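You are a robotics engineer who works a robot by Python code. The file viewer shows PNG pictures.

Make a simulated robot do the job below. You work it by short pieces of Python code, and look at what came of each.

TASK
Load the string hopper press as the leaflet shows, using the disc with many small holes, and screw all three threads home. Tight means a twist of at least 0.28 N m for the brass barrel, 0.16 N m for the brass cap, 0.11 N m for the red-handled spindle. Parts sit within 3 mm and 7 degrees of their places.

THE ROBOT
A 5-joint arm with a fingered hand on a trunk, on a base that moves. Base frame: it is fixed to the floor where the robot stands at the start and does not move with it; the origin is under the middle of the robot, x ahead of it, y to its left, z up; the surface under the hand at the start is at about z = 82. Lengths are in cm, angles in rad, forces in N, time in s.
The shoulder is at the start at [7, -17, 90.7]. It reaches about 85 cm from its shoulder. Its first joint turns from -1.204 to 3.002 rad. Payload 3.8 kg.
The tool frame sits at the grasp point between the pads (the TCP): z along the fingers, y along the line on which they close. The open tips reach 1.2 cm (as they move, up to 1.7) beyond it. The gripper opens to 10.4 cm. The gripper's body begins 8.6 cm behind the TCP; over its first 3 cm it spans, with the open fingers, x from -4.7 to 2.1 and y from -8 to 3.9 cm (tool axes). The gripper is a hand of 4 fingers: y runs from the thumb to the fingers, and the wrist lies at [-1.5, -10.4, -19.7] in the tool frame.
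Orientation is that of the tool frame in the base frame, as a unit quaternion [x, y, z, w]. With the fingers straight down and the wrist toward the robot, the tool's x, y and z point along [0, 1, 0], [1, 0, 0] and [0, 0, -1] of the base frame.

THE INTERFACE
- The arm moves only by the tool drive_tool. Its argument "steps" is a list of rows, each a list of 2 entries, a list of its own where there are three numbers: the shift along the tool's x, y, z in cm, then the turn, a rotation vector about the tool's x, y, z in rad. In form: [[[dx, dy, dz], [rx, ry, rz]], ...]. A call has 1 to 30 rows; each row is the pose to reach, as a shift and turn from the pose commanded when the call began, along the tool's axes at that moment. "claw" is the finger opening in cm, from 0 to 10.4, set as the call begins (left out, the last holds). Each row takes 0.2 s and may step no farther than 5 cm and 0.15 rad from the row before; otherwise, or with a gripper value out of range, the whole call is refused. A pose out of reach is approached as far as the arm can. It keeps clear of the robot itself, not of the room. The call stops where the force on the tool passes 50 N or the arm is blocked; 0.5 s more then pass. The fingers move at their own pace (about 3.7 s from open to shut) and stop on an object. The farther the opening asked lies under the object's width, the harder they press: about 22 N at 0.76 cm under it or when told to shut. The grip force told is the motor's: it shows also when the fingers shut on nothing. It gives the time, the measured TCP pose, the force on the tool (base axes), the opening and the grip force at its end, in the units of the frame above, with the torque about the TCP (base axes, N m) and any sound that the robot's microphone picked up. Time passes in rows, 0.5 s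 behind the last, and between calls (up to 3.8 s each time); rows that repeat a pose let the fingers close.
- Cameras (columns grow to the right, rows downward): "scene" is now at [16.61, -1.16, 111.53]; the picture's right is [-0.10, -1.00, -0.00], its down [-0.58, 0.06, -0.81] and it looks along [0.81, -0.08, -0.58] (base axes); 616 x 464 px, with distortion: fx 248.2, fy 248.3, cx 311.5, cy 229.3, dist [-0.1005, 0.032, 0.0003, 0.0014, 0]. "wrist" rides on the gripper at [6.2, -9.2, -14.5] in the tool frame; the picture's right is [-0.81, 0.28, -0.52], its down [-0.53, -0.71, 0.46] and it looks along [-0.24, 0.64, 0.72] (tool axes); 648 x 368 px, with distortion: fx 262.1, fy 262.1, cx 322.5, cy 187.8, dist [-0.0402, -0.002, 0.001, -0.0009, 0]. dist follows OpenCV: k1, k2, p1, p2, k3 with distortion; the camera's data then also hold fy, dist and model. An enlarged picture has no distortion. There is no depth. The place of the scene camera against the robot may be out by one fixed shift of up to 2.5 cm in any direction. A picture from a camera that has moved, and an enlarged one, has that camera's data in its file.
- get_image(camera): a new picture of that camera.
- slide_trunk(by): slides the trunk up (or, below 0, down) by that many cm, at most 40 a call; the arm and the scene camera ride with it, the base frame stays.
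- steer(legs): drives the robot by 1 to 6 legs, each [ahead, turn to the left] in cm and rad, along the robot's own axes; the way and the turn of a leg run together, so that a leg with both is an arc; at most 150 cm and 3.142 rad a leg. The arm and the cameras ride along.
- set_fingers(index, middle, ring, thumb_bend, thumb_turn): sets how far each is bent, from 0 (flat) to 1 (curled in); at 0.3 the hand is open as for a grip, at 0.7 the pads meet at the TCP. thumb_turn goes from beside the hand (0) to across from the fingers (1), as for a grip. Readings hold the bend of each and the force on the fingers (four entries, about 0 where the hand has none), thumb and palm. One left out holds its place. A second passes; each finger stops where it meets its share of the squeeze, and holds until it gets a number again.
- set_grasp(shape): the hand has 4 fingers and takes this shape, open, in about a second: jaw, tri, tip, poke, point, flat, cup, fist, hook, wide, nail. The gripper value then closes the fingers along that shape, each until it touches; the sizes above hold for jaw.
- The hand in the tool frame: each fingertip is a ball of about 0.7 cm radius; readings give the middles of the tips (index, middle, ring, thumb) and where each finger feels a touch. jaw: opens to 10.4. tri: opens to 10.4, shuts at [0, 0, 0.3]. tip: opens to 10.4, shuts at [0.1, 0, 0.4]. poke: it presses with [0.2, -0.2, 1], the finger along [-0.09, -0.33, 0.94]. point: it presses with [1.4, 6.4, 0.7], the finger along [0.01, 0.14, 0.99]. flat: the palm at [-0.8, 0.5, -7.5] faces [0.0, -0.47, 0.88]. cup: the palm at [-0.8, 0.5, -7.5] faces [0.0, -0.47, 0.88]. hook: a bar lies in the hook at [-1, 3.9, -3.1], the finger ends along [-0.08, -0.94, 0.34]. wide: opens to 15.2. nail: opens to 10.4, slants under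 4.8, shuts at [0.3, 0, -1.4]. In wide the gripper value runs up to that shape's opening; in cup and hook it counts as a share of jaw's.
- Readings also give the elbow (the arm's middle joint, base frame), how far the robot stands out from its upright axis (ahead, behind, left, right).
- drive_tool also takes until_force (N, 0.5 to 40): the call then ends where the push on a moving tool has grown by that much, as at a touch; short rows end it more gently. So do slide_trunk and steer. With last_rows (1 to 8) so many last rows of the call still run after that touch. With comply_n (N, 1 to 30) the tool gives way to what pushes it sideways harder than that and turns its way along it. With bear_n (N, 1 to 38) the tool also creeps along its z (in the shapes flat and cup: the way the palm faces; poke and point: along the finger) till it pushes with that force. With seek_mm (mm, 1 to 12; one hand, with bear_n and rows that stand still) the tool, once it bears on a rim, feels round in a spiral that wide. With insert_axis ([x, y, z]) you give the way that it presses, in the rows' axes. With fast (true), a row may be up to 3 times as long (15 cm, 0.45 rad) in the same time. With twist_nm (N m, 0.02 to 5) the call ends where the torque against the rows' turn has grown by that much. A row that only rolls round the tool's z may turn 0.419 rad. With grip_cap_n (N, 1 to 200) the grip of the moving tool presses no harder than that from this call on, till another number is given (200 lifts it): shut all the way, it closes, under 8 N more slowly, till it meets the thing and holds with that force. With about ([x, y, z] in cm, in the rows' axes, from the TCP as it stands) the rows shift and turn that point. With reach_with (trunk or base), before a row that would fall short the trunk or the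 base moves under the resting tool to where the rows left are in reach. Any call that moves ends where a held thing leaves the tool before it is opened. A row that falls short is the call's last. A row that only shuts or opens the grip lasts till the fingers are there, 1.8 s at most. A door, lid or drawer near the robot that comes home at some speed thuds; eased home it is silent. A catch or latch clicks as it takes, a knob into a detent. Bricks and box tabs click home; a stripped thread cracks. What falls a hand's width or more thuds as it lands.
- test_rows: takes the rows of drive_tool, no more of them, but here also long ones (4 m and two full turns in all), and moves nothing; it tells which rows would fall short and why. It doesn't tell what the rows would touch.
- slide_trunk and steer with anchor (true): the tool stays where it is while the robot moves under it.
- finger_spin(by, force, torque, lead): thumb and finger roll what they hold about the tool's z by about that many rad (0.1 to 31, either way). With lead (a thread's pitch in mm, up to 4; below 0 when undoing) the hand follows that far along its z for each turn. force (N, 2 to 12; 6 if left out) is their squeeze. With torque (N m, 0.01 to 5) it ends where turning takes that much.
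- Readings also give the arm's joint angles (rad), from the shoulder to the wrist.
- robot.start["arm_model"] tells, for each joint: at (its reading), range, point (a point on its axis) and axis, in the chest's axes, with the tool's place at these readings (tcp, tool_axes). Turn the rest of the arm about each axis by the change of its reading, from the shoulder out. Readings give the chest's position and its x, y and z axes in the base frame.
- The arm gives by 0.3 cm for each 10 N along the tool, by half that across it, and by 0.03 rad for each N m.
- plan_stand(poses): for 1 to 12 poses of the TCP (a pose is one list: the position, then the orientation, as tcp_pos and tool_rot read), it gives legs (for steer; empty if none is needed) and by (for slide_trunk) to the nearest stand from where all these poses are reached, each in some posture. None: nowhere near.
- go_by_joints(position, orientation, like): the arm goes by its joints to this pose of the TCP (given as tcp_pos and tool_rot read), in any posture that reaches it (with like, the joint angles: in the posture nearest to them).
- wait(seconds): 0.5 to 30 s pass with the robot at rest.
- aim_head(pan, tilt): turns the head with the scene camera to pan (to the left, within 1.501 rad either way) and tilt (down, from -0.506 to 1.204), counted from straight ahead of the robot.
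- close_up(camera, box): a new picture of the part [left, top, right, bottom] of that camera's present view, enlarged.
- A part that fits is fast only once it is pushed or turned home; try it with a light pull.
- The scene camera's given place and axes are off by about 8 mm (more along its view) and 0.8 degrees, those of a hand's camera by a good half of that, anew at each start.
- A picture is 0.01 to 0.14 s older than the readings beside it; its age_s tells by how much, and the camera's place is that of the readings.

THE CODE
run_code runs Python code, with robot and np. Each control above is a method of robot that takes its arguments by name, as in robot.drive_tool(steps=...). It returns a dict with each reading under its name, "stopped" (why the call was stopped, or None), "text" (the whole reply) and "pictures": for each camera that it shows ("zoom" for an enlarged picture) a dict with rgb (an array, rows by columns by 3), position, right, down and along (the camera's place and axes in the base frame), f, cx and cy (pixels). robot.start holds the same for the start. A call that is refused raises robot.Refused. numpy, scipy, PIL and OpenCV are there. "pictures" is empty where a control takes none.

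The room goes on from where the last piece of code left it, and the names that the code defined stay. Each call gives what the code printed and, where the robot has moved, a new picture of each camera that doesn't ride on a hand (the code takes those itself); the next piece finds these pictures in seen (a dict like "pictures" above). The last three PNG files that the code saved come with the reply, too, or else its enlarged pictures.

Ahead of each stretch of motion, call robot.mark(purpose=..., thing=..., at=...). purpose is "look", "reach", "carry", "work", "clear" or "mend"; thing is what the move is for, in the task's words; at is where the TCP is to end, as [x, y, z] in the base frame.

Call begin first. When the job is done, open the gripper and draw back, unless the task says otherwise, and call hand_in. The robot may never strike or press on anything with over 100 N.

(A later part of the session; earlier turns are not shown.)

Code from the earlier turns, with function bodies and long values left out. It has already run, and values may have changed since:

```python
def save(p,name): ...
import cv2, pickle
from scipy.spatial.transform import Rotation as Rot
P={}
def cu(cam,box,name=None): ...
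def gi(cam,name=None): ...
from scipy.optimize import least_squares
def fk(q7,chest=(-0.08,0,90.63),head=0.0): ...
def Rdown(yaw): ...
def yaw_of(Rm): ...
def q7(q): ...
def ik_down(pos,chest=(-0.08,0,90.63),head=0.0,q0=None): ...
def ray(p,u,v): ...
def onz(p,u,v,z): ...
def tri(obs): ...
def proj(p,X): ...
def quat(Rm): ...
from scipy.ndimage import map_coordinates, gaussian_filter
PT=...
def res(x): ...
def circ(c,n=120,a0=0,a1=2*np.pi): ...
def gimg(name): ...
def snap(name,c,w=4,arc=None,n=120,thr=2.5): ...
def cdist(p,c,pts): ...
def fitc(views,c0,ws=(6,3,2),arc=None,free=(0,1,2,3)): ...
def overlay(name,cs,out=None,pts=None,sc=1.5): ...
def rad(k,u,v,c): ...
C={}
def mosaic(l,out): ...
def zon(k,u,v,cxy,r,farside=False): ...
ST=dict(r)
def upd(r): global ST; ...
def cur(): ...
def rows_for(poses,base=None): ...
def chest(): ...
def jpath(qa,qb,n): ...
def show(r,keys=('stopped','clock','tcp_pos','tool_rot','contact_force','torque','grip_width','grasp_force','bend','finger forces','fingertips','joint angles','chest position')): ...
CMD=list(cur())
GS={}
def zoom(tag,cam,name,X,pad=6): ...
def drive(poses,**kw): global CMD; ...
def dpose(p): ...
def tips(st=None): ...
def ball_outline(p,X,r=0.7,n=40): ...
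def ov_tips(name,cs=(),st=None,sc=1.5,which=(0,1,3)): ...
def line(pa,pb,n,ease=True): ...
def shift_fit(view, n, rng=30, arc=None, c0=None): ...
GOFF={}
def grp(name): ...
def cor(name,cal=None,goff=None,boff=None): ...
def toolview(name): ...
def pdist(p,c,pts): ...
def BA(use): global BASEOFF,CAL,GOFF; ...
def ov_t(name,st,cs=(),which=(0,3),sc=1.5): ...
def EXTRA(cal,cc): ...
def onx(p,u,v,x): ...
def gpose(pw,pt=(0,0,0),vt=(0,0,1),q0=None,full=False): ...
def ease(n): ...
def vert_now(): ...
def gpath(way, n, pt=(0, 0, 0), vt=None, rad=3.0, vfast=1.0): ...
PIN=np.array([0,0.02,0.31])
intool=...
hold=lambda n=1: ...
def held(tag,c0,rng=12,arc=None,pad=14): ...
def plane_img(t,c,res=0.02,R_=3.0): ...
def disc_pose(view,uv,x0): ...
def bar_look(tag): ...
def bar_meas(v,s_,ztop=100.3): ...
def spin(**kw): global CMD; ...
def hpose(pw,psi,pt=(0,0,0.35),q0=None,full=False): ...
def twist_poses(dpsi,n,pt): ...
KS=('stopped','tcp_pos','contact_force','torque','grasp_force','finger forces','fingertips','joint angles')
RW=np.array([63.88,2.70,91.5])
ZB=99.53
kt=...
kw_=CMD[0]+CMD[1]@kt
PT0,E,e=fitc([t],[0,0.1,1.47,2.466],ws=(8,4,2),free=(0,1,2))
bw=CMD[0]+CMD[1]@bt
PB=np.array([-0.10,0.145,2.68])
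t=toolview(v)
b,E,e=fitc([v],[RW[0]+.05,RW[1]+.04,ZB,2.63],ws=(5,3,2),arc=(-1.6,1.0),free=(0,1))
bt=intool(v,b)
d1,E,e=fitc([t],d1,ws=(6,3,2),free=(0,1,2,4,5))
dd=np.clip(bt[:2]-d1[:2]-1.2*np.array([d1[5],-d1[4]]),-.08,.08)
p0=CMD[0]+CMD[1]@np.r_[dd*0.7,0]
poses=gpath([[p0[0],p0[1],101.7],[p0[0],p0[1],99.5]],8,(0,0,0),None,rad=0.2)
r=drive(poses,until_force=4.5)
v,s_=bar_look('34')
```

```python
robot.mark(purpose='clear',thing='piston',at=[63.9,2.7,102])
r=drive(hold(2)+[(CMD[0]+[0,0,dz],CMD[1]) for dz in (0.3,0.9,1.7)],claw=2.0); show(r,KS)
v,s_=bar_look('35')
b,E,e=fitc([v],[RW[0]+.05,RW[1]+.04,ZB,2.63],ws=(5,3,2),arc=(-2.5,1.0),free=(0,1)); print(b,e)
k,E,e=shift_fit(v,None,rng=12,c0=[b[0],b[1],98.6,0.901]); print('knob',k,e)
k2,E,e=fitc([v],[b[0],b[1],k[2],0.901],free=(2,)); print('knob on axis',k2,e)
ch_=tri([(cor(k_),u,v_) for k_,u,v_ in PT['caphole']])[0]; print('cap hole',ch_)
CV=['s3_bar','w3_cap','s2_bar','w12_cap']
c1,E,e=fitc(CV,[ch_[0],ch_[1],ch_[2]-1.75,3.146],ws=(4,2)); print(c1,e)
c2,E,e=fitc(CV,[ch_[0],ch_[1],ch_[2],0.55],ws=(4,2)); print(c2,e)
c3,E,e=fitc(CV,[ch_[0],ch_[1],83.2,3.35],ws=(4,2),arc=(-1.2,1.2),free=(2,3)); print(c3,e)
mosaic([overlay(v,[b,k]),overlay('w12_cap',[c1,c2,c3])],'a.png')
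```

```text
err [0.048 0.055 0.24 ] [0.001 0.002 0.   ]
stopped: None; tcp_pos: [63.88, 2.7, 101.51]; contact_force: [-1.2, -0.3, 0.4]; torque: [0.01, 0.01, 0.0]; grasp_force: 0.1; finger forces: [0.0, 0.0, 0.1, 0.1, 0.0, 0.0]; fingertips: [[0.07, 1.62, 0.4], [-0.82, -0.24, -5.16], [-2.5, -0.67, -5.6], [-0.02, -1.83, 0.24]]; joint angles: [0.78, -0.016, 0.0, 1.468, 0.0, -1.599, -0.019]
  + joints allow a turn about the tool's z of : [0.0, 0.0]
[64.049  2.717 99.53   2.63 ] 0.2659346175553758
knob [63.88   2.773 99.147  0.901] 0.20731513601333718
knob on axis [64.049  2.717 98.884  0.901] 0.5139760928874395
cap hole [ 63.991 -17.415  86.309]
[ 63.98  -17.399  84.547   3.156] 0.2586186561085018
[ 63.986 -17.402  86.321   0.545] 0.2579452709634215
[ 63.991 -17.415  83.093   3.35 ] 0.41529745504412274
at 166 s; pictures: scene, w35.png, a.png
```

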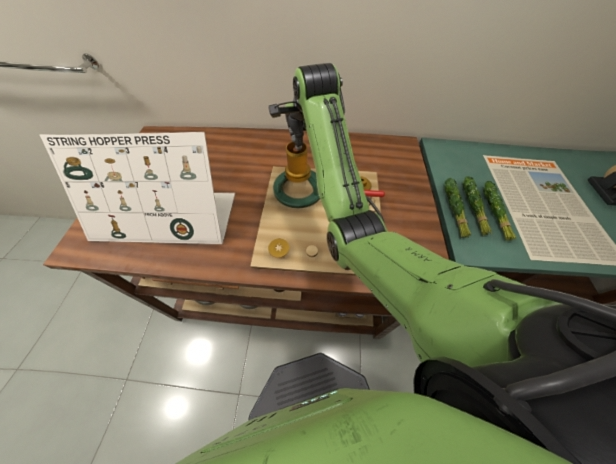

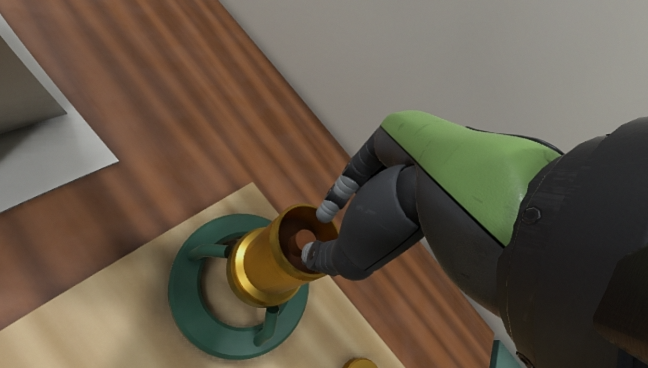

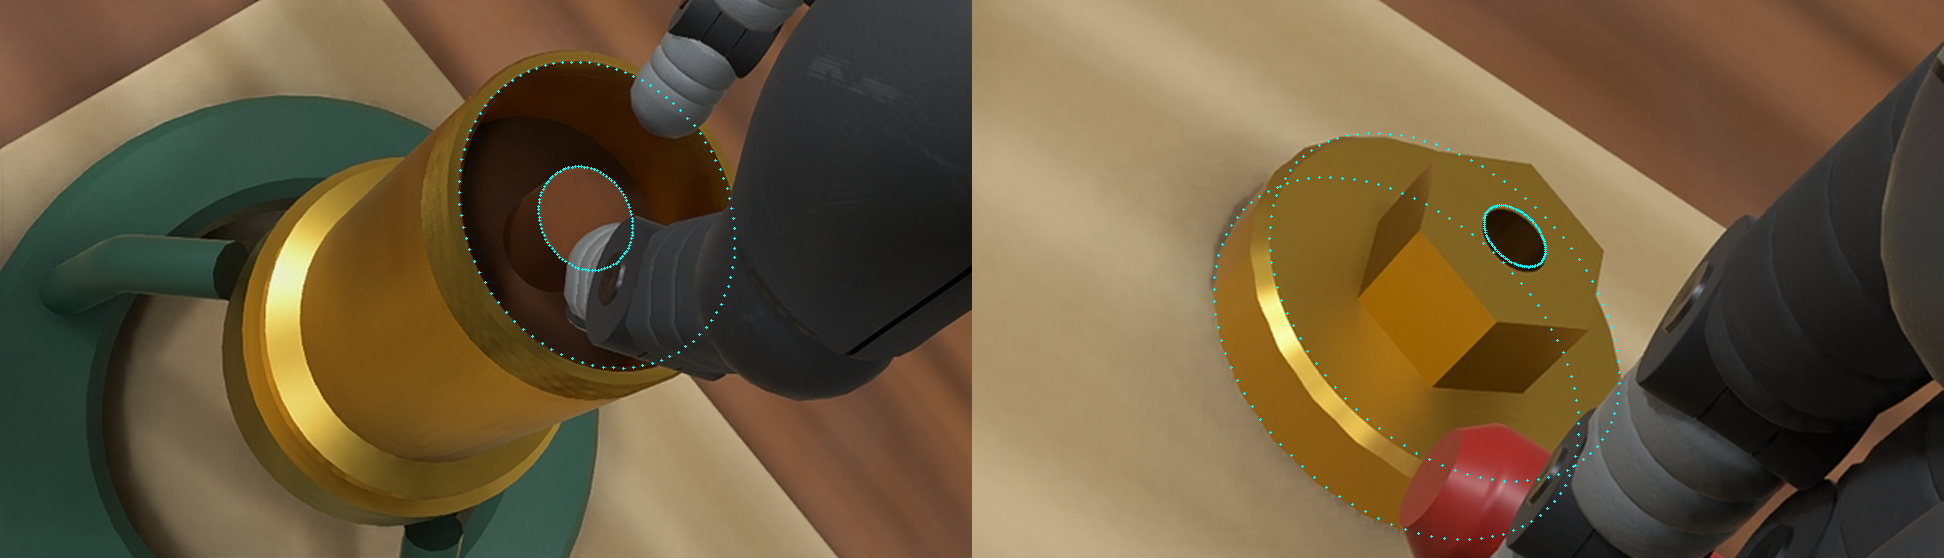

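```python
C['cap']=c1.copy(); cc=c1[:3].copy()
robot.mark(purpose='reach',thing='brass cap',at=[cc[0],cc[1],84.3])
p0=CMD[0]+CMD[1]@PIN
poses=gpath([[p0[0],p0[1]-1,102.6],[cc[0]+.5,cc[1]+4,101.5],[cc[0]+.3,cc[1],94],[cc[0],cc[1],85.8]],18,PIN,[0,0,1],rad=3)
tt=robot.test_rows(steps=rows_for(poses))['text']; print(tt)
if tt.startswith('every'):
    r=drive(poses,claw=7.9); show(r,('stopped','tcp_pos','contact_force','fingertips'))
    t=held('36',[0,0,1.8,3.4],pad=14)
    c,E,e=shift_fit('w36_held','cap',rng=14); ct=intool('w36_held',c); print(c,e,ct)
    overlay('w36_held',[c,[c[0],c[1],c[2]+1.77,.545]],'a.png')
```

```text
every row is in reach
fingertips at the last pose, as now bent (base frame): [[65.5, -17.8, 85.8], [63.4, -18.1, 91.4], [62.5, -19.6, 91.9], [62.2, -17.0, 85.9]]
err [-0.061  0.054  0.1  ] [ 0.002  0.001 -0.   ]
stopped: None; tcp_pos: [63.9, -17.34, 86.21]; contact_force: [0.7, 1.0, 0.4]; fingertips: [[0.01, 4.74, 0.38], [-0.89, -0.35, -4.75], [-2.44, -0.73, -5.61], [-0.04, -4.73, 0.22]]
  + joints allow a turn about the tool's z of : [0.0, 0.0]
[ 64.101 -17.538  84.502   3.156] 0.20813699100113475 [-0.173  0.208  1.717]
at 170 s; pictures: scene, w36.png, a.png
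```

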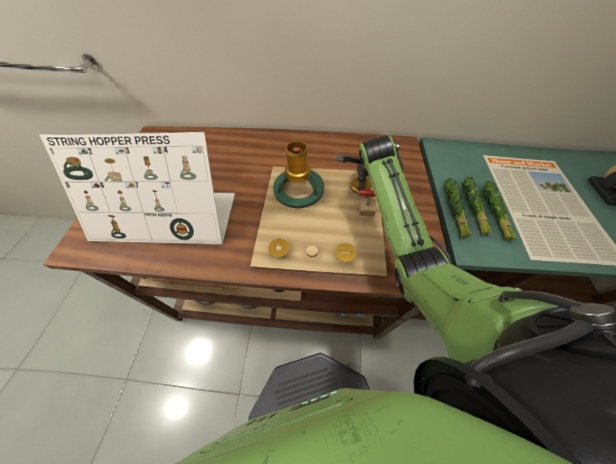

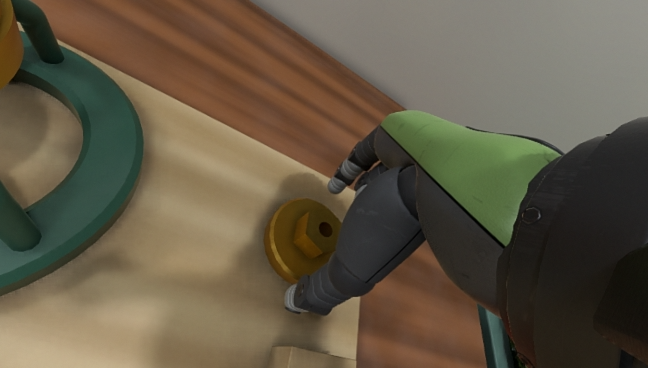

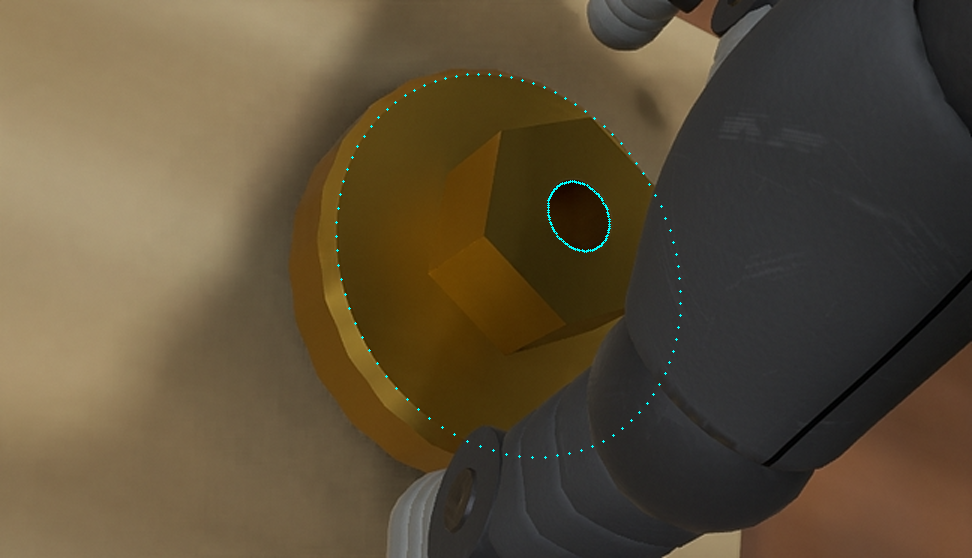

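```python
cw=CMD[0]+CMD[1]@ct
r=drive(gpath([cw+[0,0,-0.0]],4,[0,0.1,-0.2],[0,0,1]),until_force=4); print(r['stopped'])
r=drive(hold(5),claw=5.4,grip_cap_n=11); show(r,KS)
t=held('37',[0,0,-.2,3.4],pad=14)
CT0,E,e=fitc([t],[0,0.1,-0.17,3.156],ws=(7,4,2),free=(0,1,2)); print(CT0,e)
H0,E,e=fitc([t],[CT0[0],CT0[1],CT0[2]-1.77,0.545],ws=(7,4,2),free=(0,1)); print(H0,e)
if min(r['finger forces'][0],r['finger forces'][4])>5:
    CB=CT0[:3]+[0,0,1.42]
    poses=gpath([[cc[0]+.2,cc[1],92],[cc[0],cc[1]+9,102],[RW[0],RW[1]-.6,101.8],[RW[0]+.08,RW[1],100.1]],20,CB,[0,0,1],rad=4)
    tt=robot.test_rows(steps=rows_for(poses))['text']; print(tt)
    if tt.startswith('every'):
        robot.mark(purpose='carry',thing='brass cap',at=[63.9,2.7,100.5])
        r=drive(poses); show(r,KS)
        def cap_look(tag):
            GS[tag]=ST; P['w'+tag]=robot.get_image(camera='wrist')['pictures']['wrist']
            v=zoom(tag,'wrist','held',np.vstack([circ([RW[0],RW[1],91.5,3.8]),circ([RW[0],RW[1],102,3.3])]),pad=4); s_=zoom(tag,'scene','stand',circ([63.8,2.8,97,4]))
            return v,s_,toolview(v)
        v,s_,t=cap_look('38')
        ro,E,e=fitc([v],[RW[0]+.05,RW[1]+.04,91.5,3.798],ws=(5,3,2),arc=(-1.3,1.3),free=(0,1)); rt=intool(v,ro); print(ro,e,rt)
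        d1,E,e=fitc([t],np.r_[CT0,0,0],ws=(6,3,2),free=(0,1,2,4,5)); print(d1,e,vert_now())
        h1,E,e=fitc([t],H0,ws=(7,4,2),free=(0,1)); print(h1)
        mosaic([overlay(t,[d1,h1,np.r_[rt,3.798]]),overlay(s_,[])],'a.png')
```

```text
err [-0.107 -0.23   0.042] [ 0.     0.    -0.002]
None
err [-0.029  0.05   0.077] [ 0.001 -0.002 -0.001]
stopped: None; tcp_pos: [63.93, -17.6, 84.32]; contact_force: [-0.8, -0.3, 3.5]; torque: [0.0, 0.0, -0.03]; grasp_force: 11.4; finger forces: [10.9, 0.1, 0.1, 0.0, 11.0, 0.1]; fingertips: [[-0.02, 3.78, 0.4], [-0.93, -0.32, -5.85], [-2.57, -0.54, -6.61], [-0.03, -3.79, 0.34]]; joint angles: [0.475, 0.307, 0.0, 1.319, 0.0, -1.22, 0.466]
  + mean force : [0.29, -0.09, 1.15]
  + touch : [[0.09, 3.34, 0.54], None, None, [-0.03, -3.39, 0.39]]
  + joints allow a turn about the tool's z of : [0.0, 0.0]
[ 0.119  0.186 -0.076  3.156] 0.22831313587067448
[ 0.119  0.217 -1.846  0.545] 0.512522147511624
every row is in reach
fingertips at the last pose, as now bent (base frame): [[67.5, 3.7, 100.9], [63.8, 1.7, 107.1], [64.1, 0.1, 107.9], [60.2, 1.6, 101.0]]
err [-0.005 -0.124 -0.224] [ 0.001  0.002 -0.002]
stopped: None; tcp_pos: [63.81, 2.41, 101.22]; contact_force: [-0.2, -0.3, -1.6]; torque: [0.0, 0.01, -0.01]; grasp_force: 10.1; finger forces: [10.2, 0.1, 0.1, 0.1, 10.1, 0.0]; fingertips: [[-0.02, 3.78, 0.4], [-0.94, -0.28, -5.87], [-2.57, -0.54, -6.61], [-0.03, -3.79, 0.34]]; joint angles: [0.782, -0.014, 0.0, 1.464, 0.0, -1.602, -0.014]
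  + touch : [[0.01, 3.31, 0.4], None, None, [-0.12, -3.3, 0.33]]
  + joints allow a turn about the tool's z of : [0.0, 0.0]
[63.902  2.714 91.5    3.798] 0.22422241647753155 [0.112 0.073 9.669]
[ 0.229 -0.076 -0.468  3.156  0.027 -0.061] 0.25047543754207047 [-0.001  0.     1.   ]
[ 0.23   0.169 -1.846  0.545]
at 178 s; pictures: scene, w37.png, a.png
```

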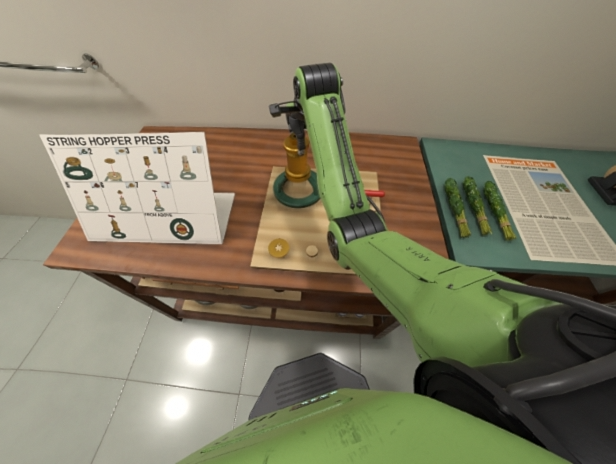

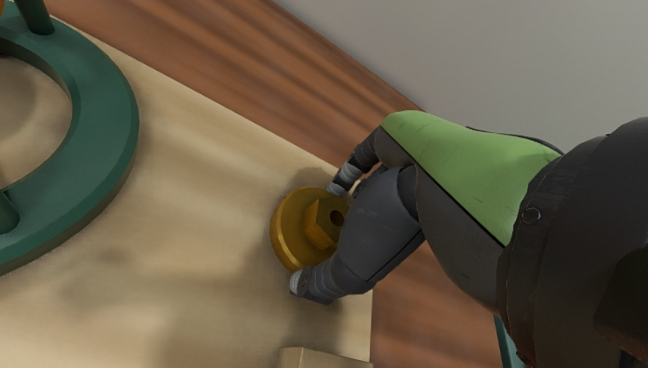

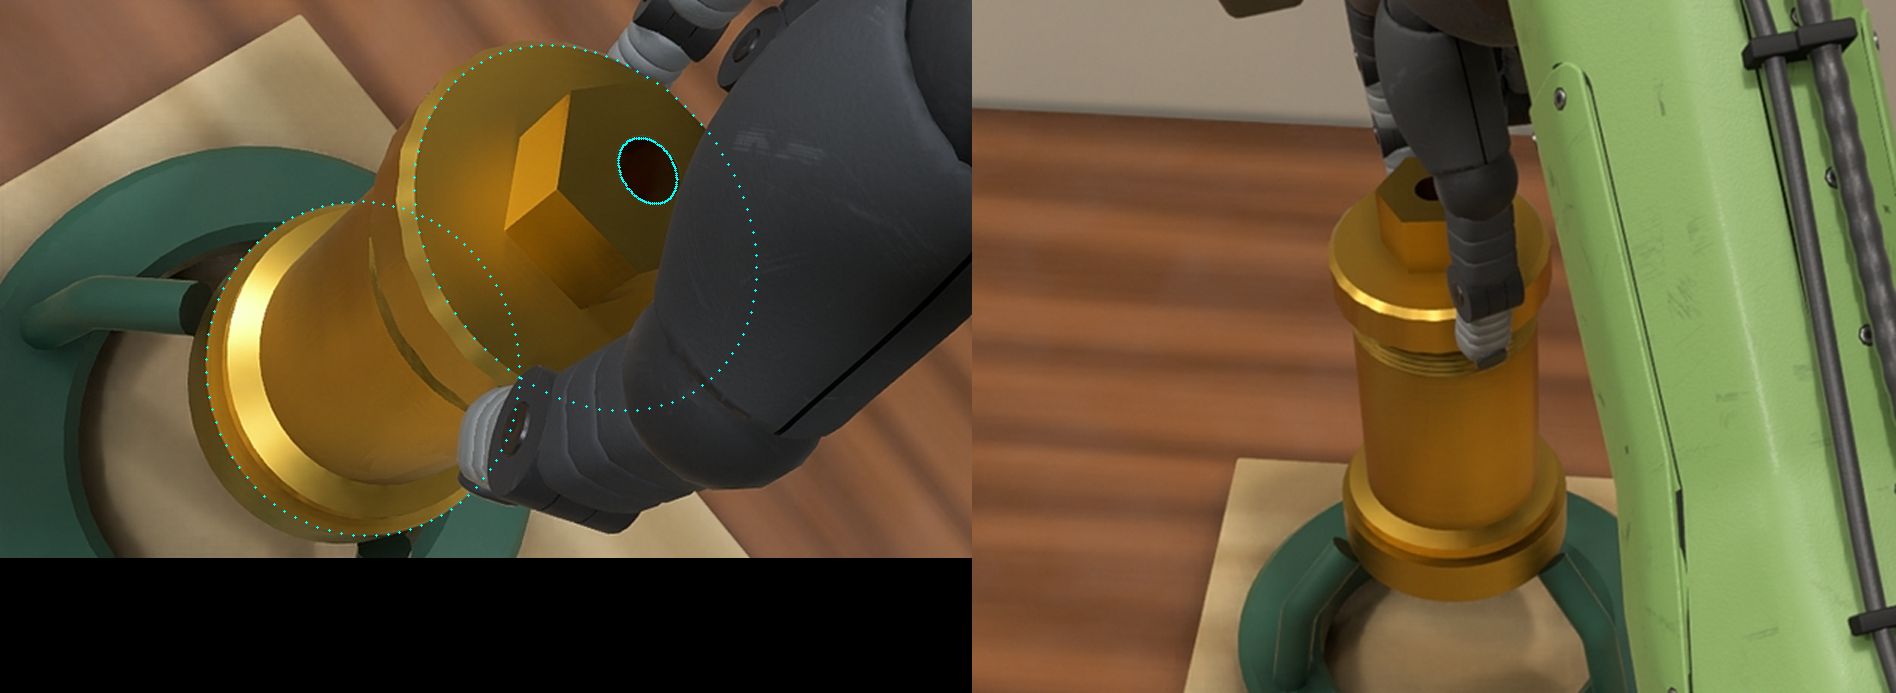

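```python
def anchor(view):
    # shift this picture's camera so that the stand's ring lies at RW
    GOFF.pop(grp(view),None)
    ro,E,e=fitc([view],[RW[0],RW[1],91.5,3.798],ws=(5,3,2),arc=(-1.3,1.3),free=(0,1))
    GOFF[grp(view)]=np.r_[RW[:2]-ro[:2],0,0,0,0]; return ro
def rigid_fit(parts,x0,ws=(4,2.5,1.5),free=(0,1,2,3,4)):
    x=np.array(x0,float); free=list(free)
    def cc_(x,dz,r_): return np.r_[x[:3]+Rot.from_rotvec([x[3],x[4],0]).apply([0,0,dz]),r_,x[3],x[4]]
    for w in ws:
        E=[snap(vw,cc_(x,dz,r_),w,arc,n=60) for vw,dz,r_,arc in parts]; cams={p_[0]:cor(p_[0]) for p_ in parts}
        def f(y):
            xx=x.copy(); xx[free]=y
            return np.concatenate([cdist(cams[vw],cc_(xx,dz,r_),e) for (vw,dz,r_,arc),e in zip(parts,E) if len(e)])
        s=least_squares(f,x[free],loss='cauchy',f_scale=0.7); x[free]=s.x
    return x,np.median(abs(s.fun)),lambda vw:[cc_(x,dz,r_) for v_,dz,r_,arc in parts if v_==vw]
print(fitc(['w36_held'],[c[0],c[1],c[2]-.2,3.35],ws=(4,2),arc=(-1.5,0.3),free=(2,3))[0]-[0,0,c[2],0], fitc(['w36_held'],[c[0],c[1],c[2]-1.42,3.35],ws=(4,2),arc=(-1.1,0.3),free=(2,3))[0]-[0,0,c[2],0], fitc(['w36_held'],[c[0],c[1],c[2]+1.77,.55],ws=(4,2),free=(2,3))[0]-[0,0,c[2],0])
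def cap_meas(v,s_,z0,xy=None):
    print('ring seen at',anchor(v)[:2],anchor(s_)[:2])
    parts=[(v,0,3.156,(-1.9,0.2)),(v,-0.2,3.35,(-1.5,0.2)),(v,1.77,0.55,None),(s_,0,3.156,(-1.5,0.1)),(s_,-0.2,3.35,(-1.4,0.1)),(s_,-1.4,3.35,(-1.3,0.0)),(s_,0,3.156,(-2.4,-1.9))]
    xy=RW[:2] if xy is None else xy
    x,e,get=rigid_fit(parts,[xy[0],xy[1],z0,0,0]); print('cap - axis',x[:2]-RW[:2],'z',round(x[2],3),'tilt',x[3:],round(e,2),'cap in tool',intool(v,x),'axis in tool',intool(v,[RW[0],RW[1],x[2]]))
    mosaic([overlay(v,get(v)),overlay(s_,get(s_))],'a.png'); return x
x=cap_meas(v,s_,101.27,RW[:2]+[0.05,0.12])
```

```text
[ 64.101 -17.538  -0.191   3.367] [ 64.101 -17.538  -1.369   3.371] [ 64.101 -17.538   1.783   0.56 ]
ring seen at [63.902  2.714] [63.823  2.692]
cap - axis [0.015 0.059] z 101.374 tilt [-0.045 -0.008] 0.26 cap in tool [ 0.183  0.082 -0.205] axis in tool [ 0.13   0.051 -0.205]
at 178 s; pictures: a.png
```

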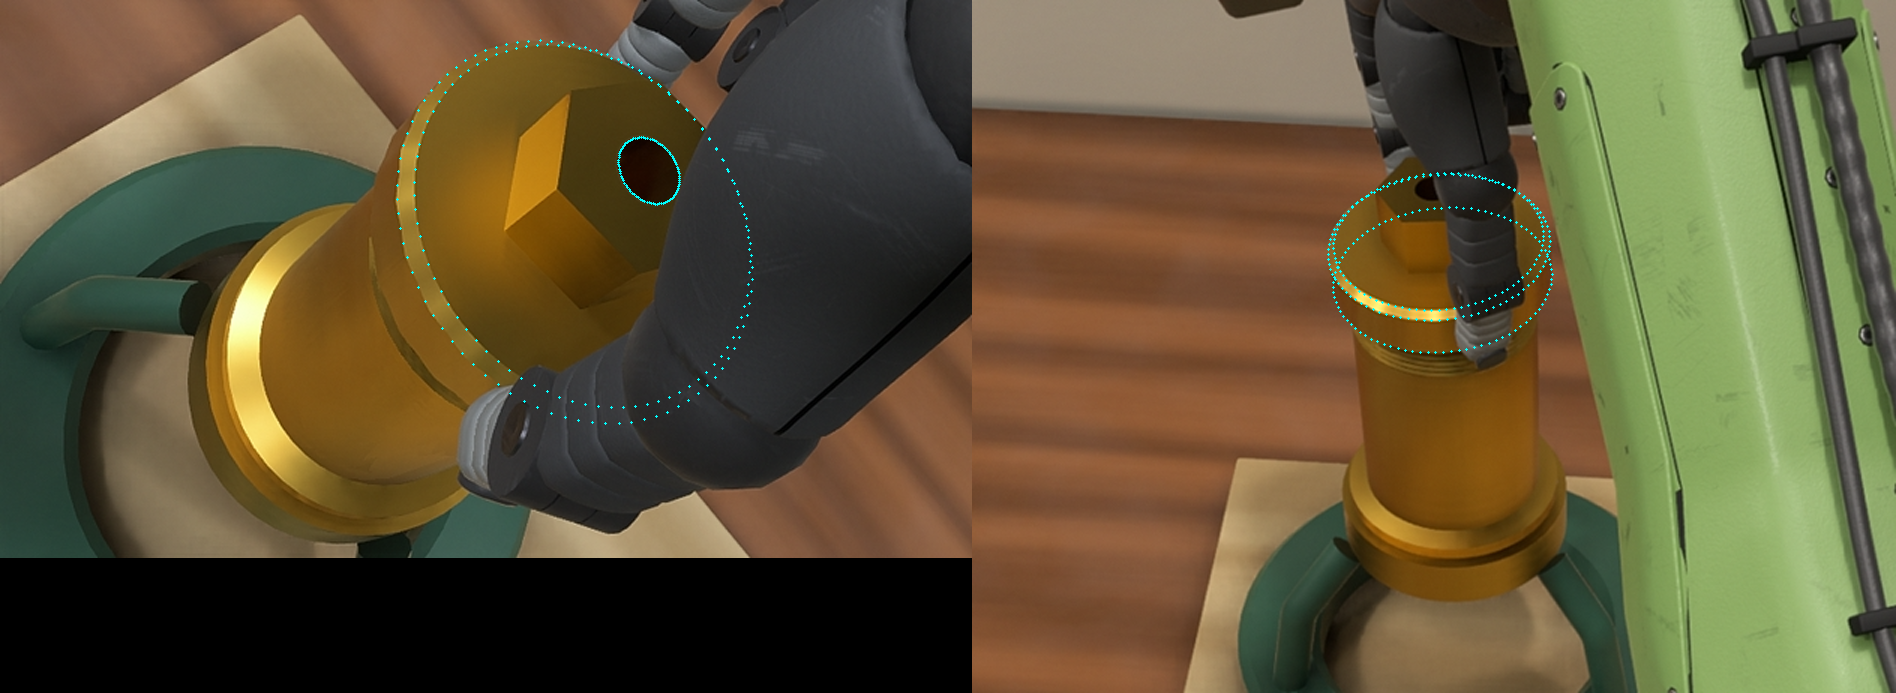

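```python
Rk=CMD[1].copy(); d=np.array([0.0,-0.02,0])
poses=[(CMD[0]+d+[0,0,-dz],Rk) for dz in (0.15,0.35,0.55,0.75,0.95,1.15,1.35,1.55)]
r=drive(poses,until_force=6); show(r,KS)
v,s_,t=cap_look('39'); x=cap_meas(v,s_,ST['tcp_pos'][2]+0.15)
```

```text
stopped: stopped in row 8: the force on the tool changed by as much as was asked; the commanded pose now lies on the row's line, as far along as the tool got; tcp_pos: [63.87, 2.45, 100.45]; contact_force: [-0.3, -1.0, 0.3]; torque: [0.0, 0.02, 0.0]; grasp_force: 11.4; finger forces: [10.3, 0.0, 0.0, 0.0, 10.2, 0.0]; fingertips: [[-0.02, 3.78, 0.4], [-0.94, -0.28, -5.87], [-2.57, -0.54, -6.61], [-0.03, -3.79, 0.34]]; joint angles: [0.766, -0.014, 0.0, 1.461, 0.0, -1.581, -0.012]
  + touch : [[0.13, 3.28, 0.39], None, None, [-0.11, -3.3, 0.31]]
  + joints allow a turn about the tool's z of : [0.0, 0.0]
  + stopped in row 8 : the force on the tool changed by as much as was asked; the commanded pose now lies on the row's line, as far along as the tool got
ring seen at [63.895  2.814] [63.821  2.682]
cap - axis [ 0.026 -0.007] z 100.563 tilt [-0.007  0.001] 0.26 cap in tool [ 0.108  0.154 -0.108] axis in tool [ 0.122  0.131 -0.108]
at 180 s; pictures: scene, a.png
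```

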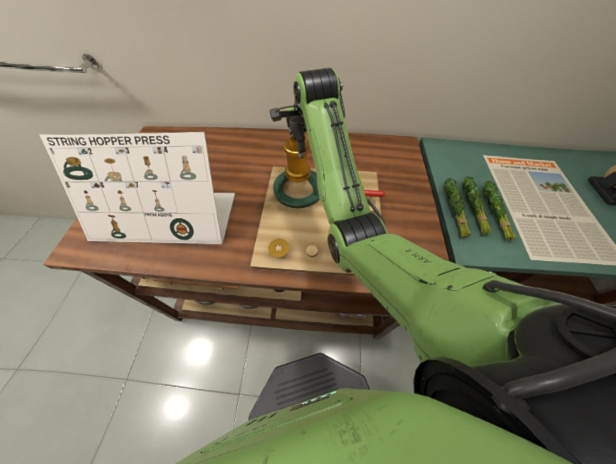

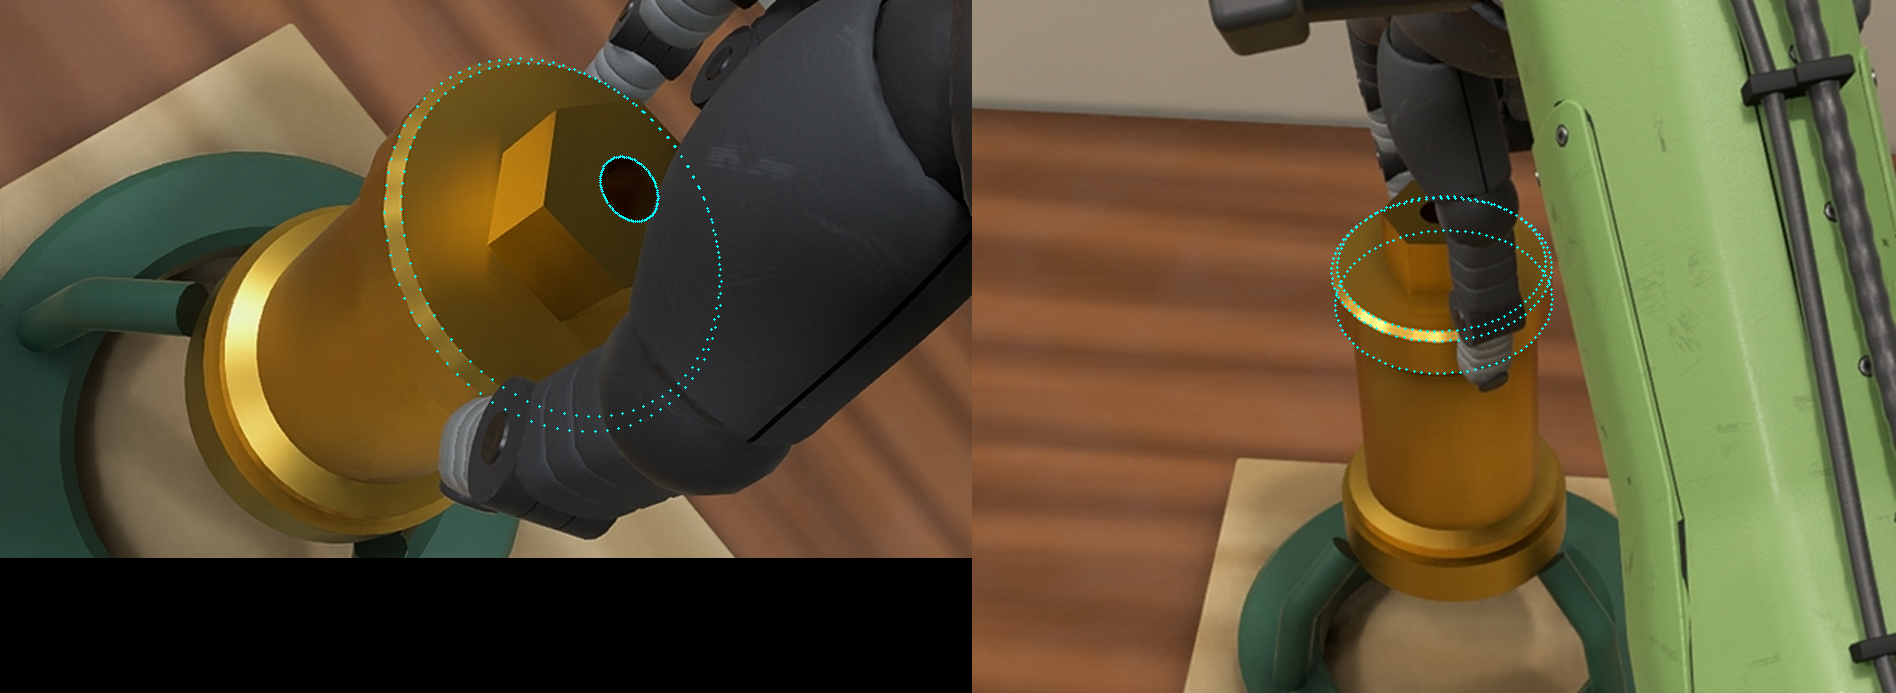

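```python
robot.mark(purpose='work',thing='brass cap',at=[63.9,2.6,99.9])
r=spin(by=8,force=7,lead=3,torque=0.2); show(r,KS)
v,s_,t=cap_look('40'); x=cap_meas(v,s_,ST['tcp_pos'][2]+0.15)
```

```text
stopped: None; tcp_pos: [63.81, 2.56, 100.09]; contact_force: [-0.4, 0.9, -0.7]; torque: [0.01, 0.0, -0.04]; grasp_force: 0.0; finger forces: [0.1, 0.0, 0.0, 0.0, 0.1, 0.0]; fingertips: [[0.65, 4.13, 0.36], [-0.95, -0.3, -5.16], [-2.39, -0.63, -6.01], [-0.82, -4.06, 0.34]]; joint angles: [0.757, -0.014, 0.0, 1.457, 0.0, -1.569, -0.012]
  + fingers rolled : 8.029
  + strokes : 19
ring seen at [63.92   2.696] [63.814  2.689]
cap - axis [0.06 0.01] z 100.185 tilt [-0.004  0.01 ] 0.27 cap in tool [ 0.033  0.205 -0.146] axis in tool [ 0.04   0.145 -0.146]
at 219 s; pictures: scene, a.png
```

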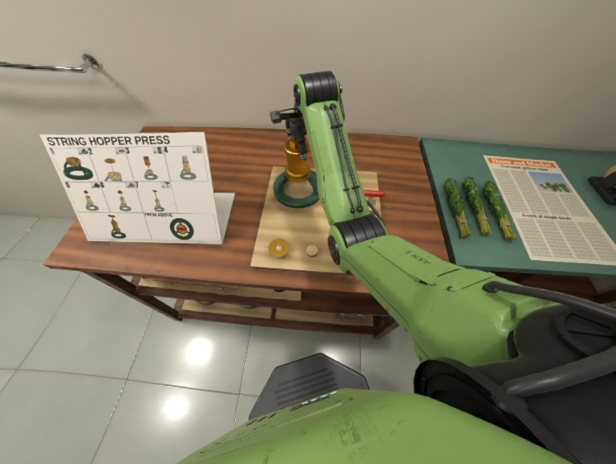

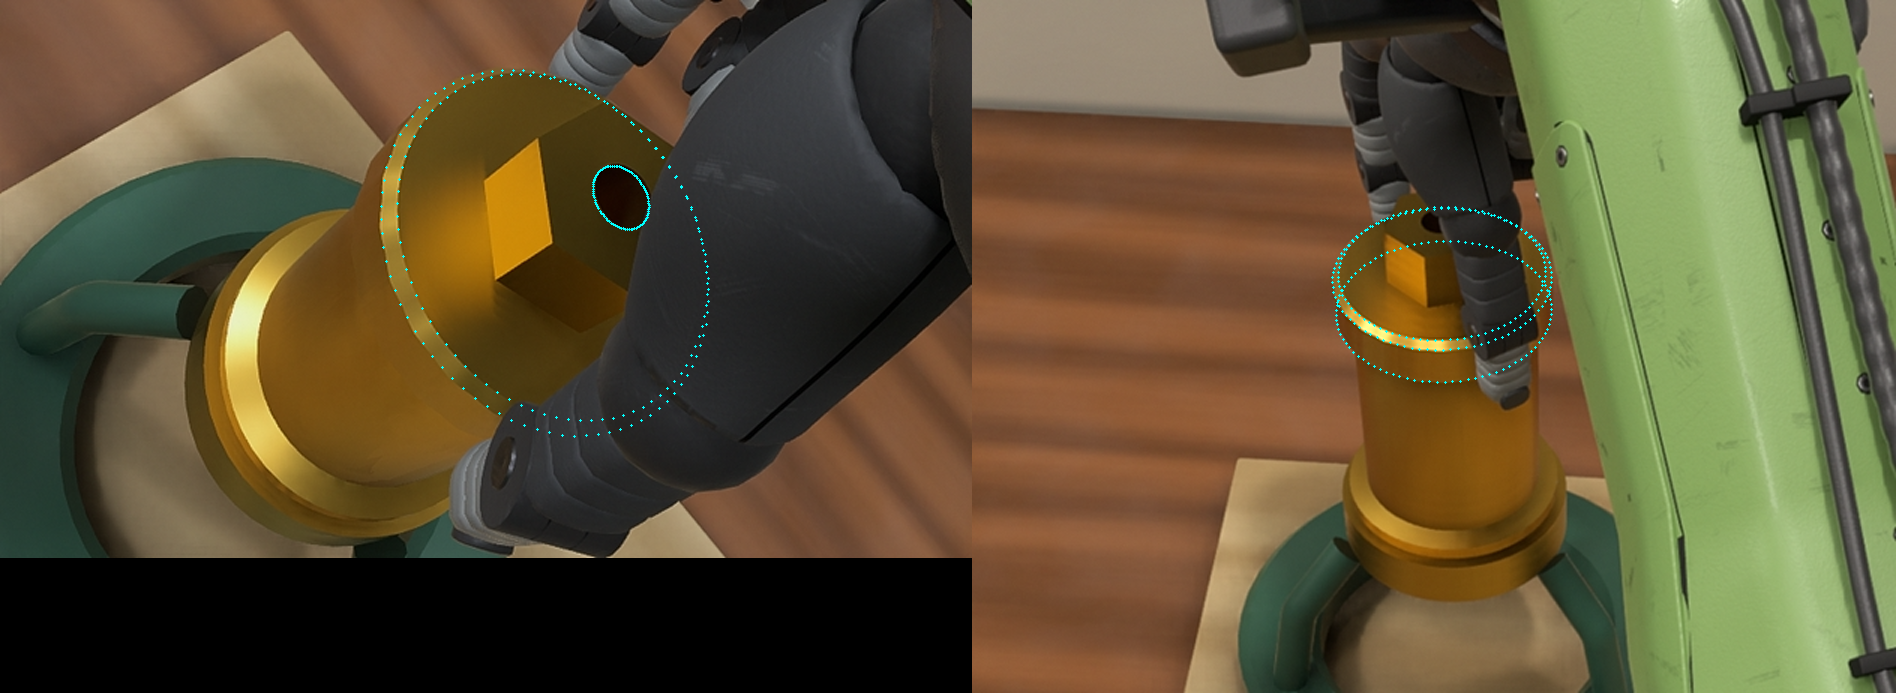

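```python
r=spin(by=10,force=9,lead=3,torque=0.22); show(r,KS)
v,s_,t=cap_look('41'); x=cap_meas(v,s_,ST['tcp_pos'][2]+0.15)
```

```text
stopped: the twist at the wrist rose to the torque asked for; tcp_pos: [63.84, 2.52, 99.79]; contact_force: [1.0, -0.7, 1.0]; torque: [-0.03, -0.01, 0.0]; grasp_force: 0.2; finger forces: [0.0, 0.1, 0.1, 0.1, 0.0, 0.0]; fingertips: [[-0.26, 4.2, 0.47], [-0.95, -0.26, -5.16], [-2.45, -0.58, -5.88], [0.22, -4.28, 0.32]]; joint angles: [0.754, -0.016, 0.0, 1.456, 0.0, -1.562, -0.019]
  + mean force : [0.19, 0.13, 0.2]
  + fingers rolled : 7.051
  + strokes : 14
ring seen at [63.964  2.783] [63.809  2.694]
cap - axis [ 0.042 -0.009] z 99.943 tilt [-0.006  0.003] 0.26 cap in tool [ 0.053  0.208 -0.186] axis in tool [ 0.074  0.171 -0.186]
at 249 s; pictures: scene, a.png
```

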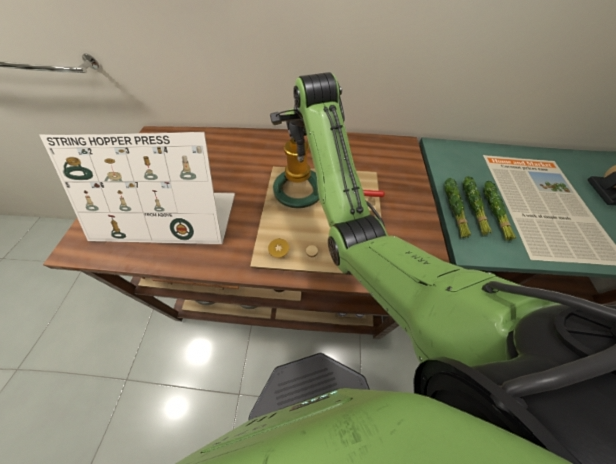

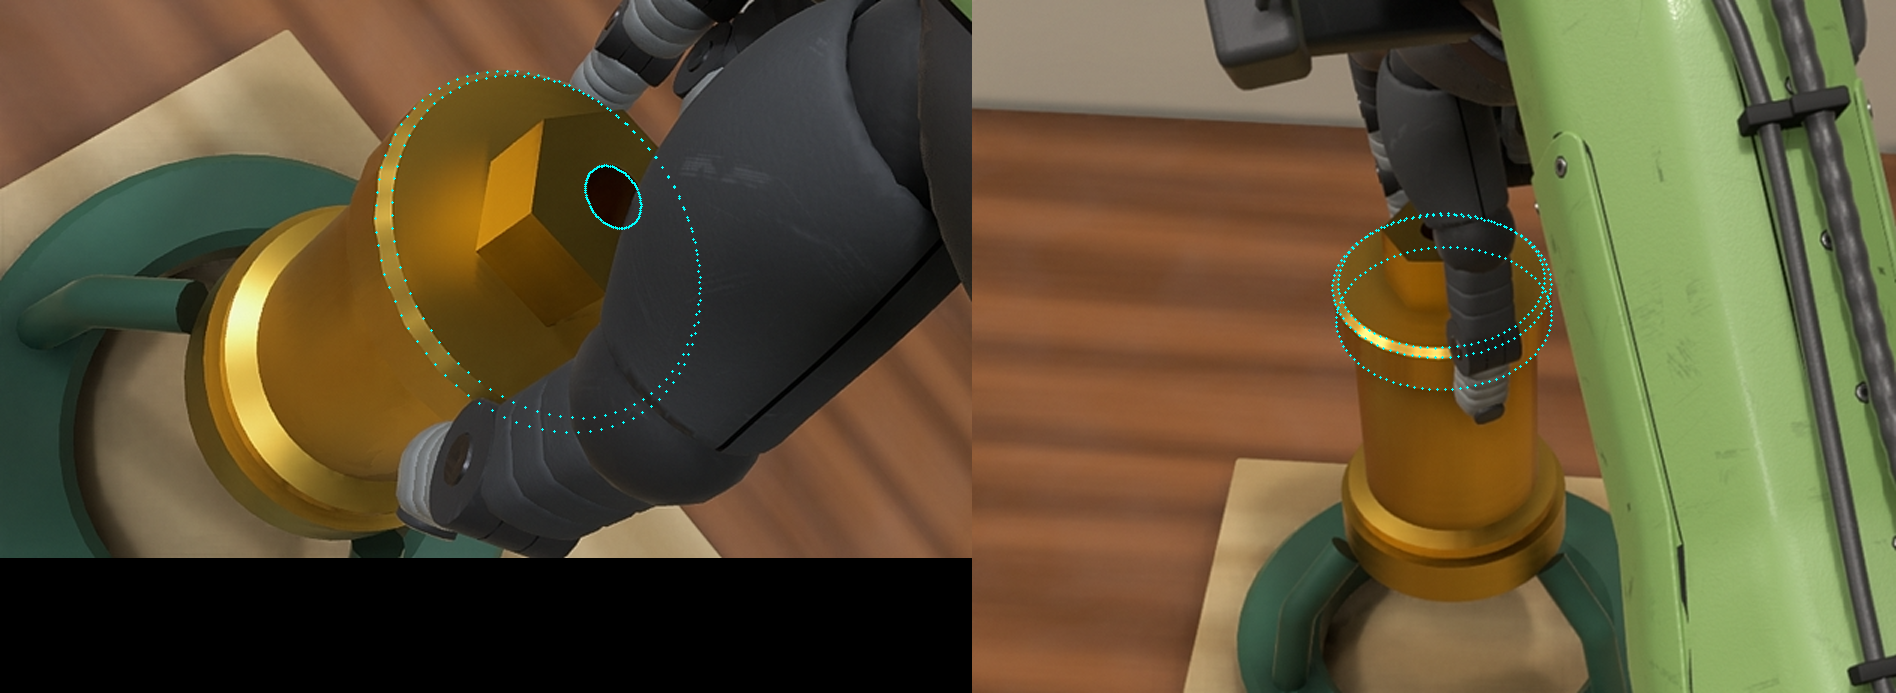

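```python
poses=hold(4)+twist_poses(-0.09,6,(0.05,0.05,0.36))
poses+=poses[-1:]*2
r=drive(poses,claw=5.4,grip_cap_n=14,twist_nm=0.2); show(r,KS); print(yaw_of(cur()[1]))
v,s_,t=cap_look('42'); x=cap_meas(v,s_,99.94)
```

```text
stopped: stopped in row 12: the torque grew by the amount asked; the commanded pose is now the measured one; tcp_pos: [63.79, 2.78, 99.68]; contact_force: [1.4, -1.8, 0.0]; torque: [0.01, 0.0, 0.26]; grasp_force: 13.7; finger forces: [13.9, 0.0, 0.0, 0.1, 12.6, 0.0]; fingertips: [[-0.05, 3.74, 0.41], [-0.92, -0.31, -5.95], [-2.55, -0.49, -6.5], [-0.07, -3.81, 0.25]]; joint angles: [0.749, -0.014, 0.0, 1.461, 0.0, -1.562, 0.077]
  + mean force : [1.01, -0.95, -0.19]
  + touch : [[-0.09, 3.27, 0.37], None, None, [-0.14, -3.18, 0.3]]
  + joints allow a turn about the tool's z of : [0.0, 0.0]
  + stopped in row 12 : the torque grew by the amount asked; the commanded pose is now the measured one
0.20978885056918178
ring seen at [63.839  2.604] [63.787  2.715]
cap - axis [0.031 0.002] z 99.982 tilt [-0.011 -0.003] 0.27 cap in tool [-0.144  0.182 -0.285] axis in tool [-0.14   0.151 -0.285]
at 253 s; pictures: scene, a.png
```

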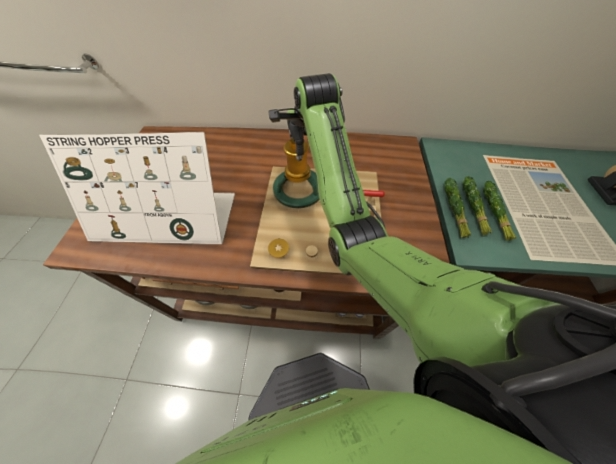

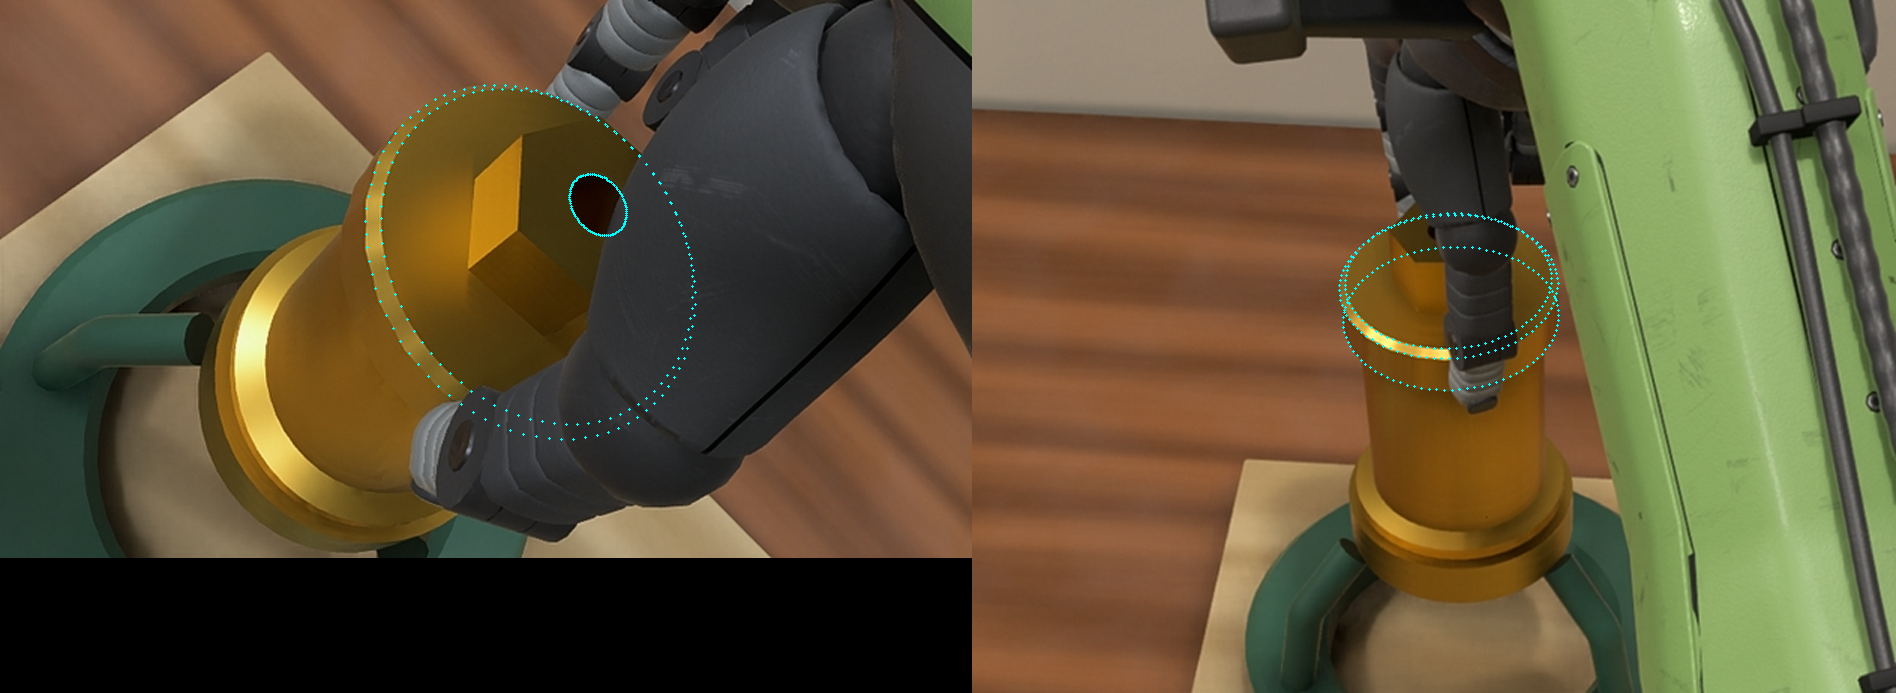

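```python
def sil(p,a,b,r_,n=25):
    a,b=np.array(a,float),np.array(b,float); d=(b-a)/np.linalg.norm(b-a); w=p['position']-a; w=w-d*(w@d); L=np.linalg.norm(w); w/=L; m=np.cross(d,w)
    return [a+np.outer(np.linspace(0,1,n),b-a)+r_*(sg*m*np.sqrt(1-(r_/L)**2)+w*r_/L) for sg in (1,-1)]
def snap_line(name,X,w,thr=2.5):
    uv=proj(cor(name),X); t=uv[-1]-uv[0]; t/=np.linalg.norm(t); b=np.array([t[1],-t[0]]); im=gimg(name); ss=np.arange(-w-.5,w+.51,0.25); out=[]
    for a in uv:
        q=a+ss[:,None]*b
        if q.min()<1 or q[:,0].max()>im.shape[1]-2 or q[:,1].max()>im.shape[0]-2: continue
        pr=np.array([map_coordinates(im[...,k],[q[:,1],q[:,0]],order=1) for k in range(3)]); g=np.linalg.norm(pr[:,4:]-pr[:,:-4],axis=0); i=g.argmax()
        if g[i]>thr and 0<i<len(g)-1: out.append(a+ss[i+2]*b)
    return np.array(out).reshape(-1,2)
def cyl_res(p,pts,a,d,r_):
    D=p['along']+np.outer((pts[:,0]-p['cx'])/p['f'],p['right'])+np.outer((pts[:,1]-p['cy'])/p['f'],p['down']); N=np.cross(D,d); N/=np.linalg.norm(N,axis=1)[:,None]
    return (abs(N@(a-p['position']))-r_)*p['f']/np.linalg.norm(a-p['position'])
def red_pts(name):
    im=np.asarray(P[name]['rgb']).astype(float); m=((im[...,0]>1.9*im[...,1])&(im[...,2]>0.8*im[...,1])&(im[...,0]>45)).astype(np.uint8)
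    m=cv2.morphologyEx(m,cv2.MORPH_OPEN,np.ones((3,3),np.uint8)); m=cv2.morphologyEx(m,cv2.MORPH_CLOSE,np.ones((9,9),np.uint8))
    cn=max(cv2.findContours(m,cv2.RETR_EXTERNAL,cv2.CHAIN_APPROX_NONE)[0],key=len)[:,0].astype(float)
    return cn[(cn.min(1)>2)&(cn[:,0]<im.shape[1]-3)&(cn[:,1]<im.shape[0]-3)]
def handle_pts(c,az,el,L=3.5,r_=0.85,ch=0.3):
    d=np.array([np.cos(az)*np.cos(el),np.sin(az)*np.cos(el),np.sin(el)]); a=np.cross(d,[0,0,1.]); a/=np.linalg.norm(a); b=np.cross(d,a); t=np.linspace(0,2*np.pi,48,endpoint=False); U=np.outer(np.cos(t),a)+np.outer(np.sin(t),b)
    return np.vstack([c+s*d+rr*U for s,rr in((-L,r_-ch),(-L+ch,r_),(L-ch,r_),(L,r_-ch))])
from scipy.spatial import ConvexHull
def hull_d(uv,pts):
    eq=ConvexHull(uv).equations; return (pts@eq[:,:2].T+eq[:,2]).max(1)
HV=['s0_bar','s2_bar','s3_bar','w3_cap','w0_cap']; RP={k:red_pts(k)[::3] for k in HV}
s=least_squares(lambda x:np.concatenate([hull_d(proj(cor(k),handle_pts(x[:3],*x[3:])),RP[k])+0.5 for k in HV]),[54.4,-17.7,90.9,1.44,0,3.5,.85,.3],loss='cauchy',f_scale=1.5); HX=s.x; print(HX,np.median(abs(s.fun)))
def ovp(name,X,sc=1.5,im=None):
    im=overlay(name,[],sc=sc) if im is None else im
    for u,v in (proj(cor(name),X)+.5)*sc-.5: cv2.circle(im,(int(round(u)),int(round(v))),1,(0,255,255),-1)
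    return im
hole=tri([(cor('s3_bar'),341,210),(cor('w3_cap'),302,294)])[0]; print(hole)
ims=[ovp(k,np.vstack([handle_pts(HX[:3],*HX[3:])[::3]]+sil(cor(k),HX[:3],hole,0.48))) for k in ('s3_bar','w5_bar','w12_bar','s2_bar')]
mosaic(ims[:2],'a.png'); mosaic(ims[2:],'b.png')
```

```text
[ 54.172 -17.529  91.508   1.449  -0.022   3.215   0.345   0.   ] 0.9236961964747366
[ 54.102 -17.678  86.35 ]
at 253 s; pictures: a.png, b.png
```

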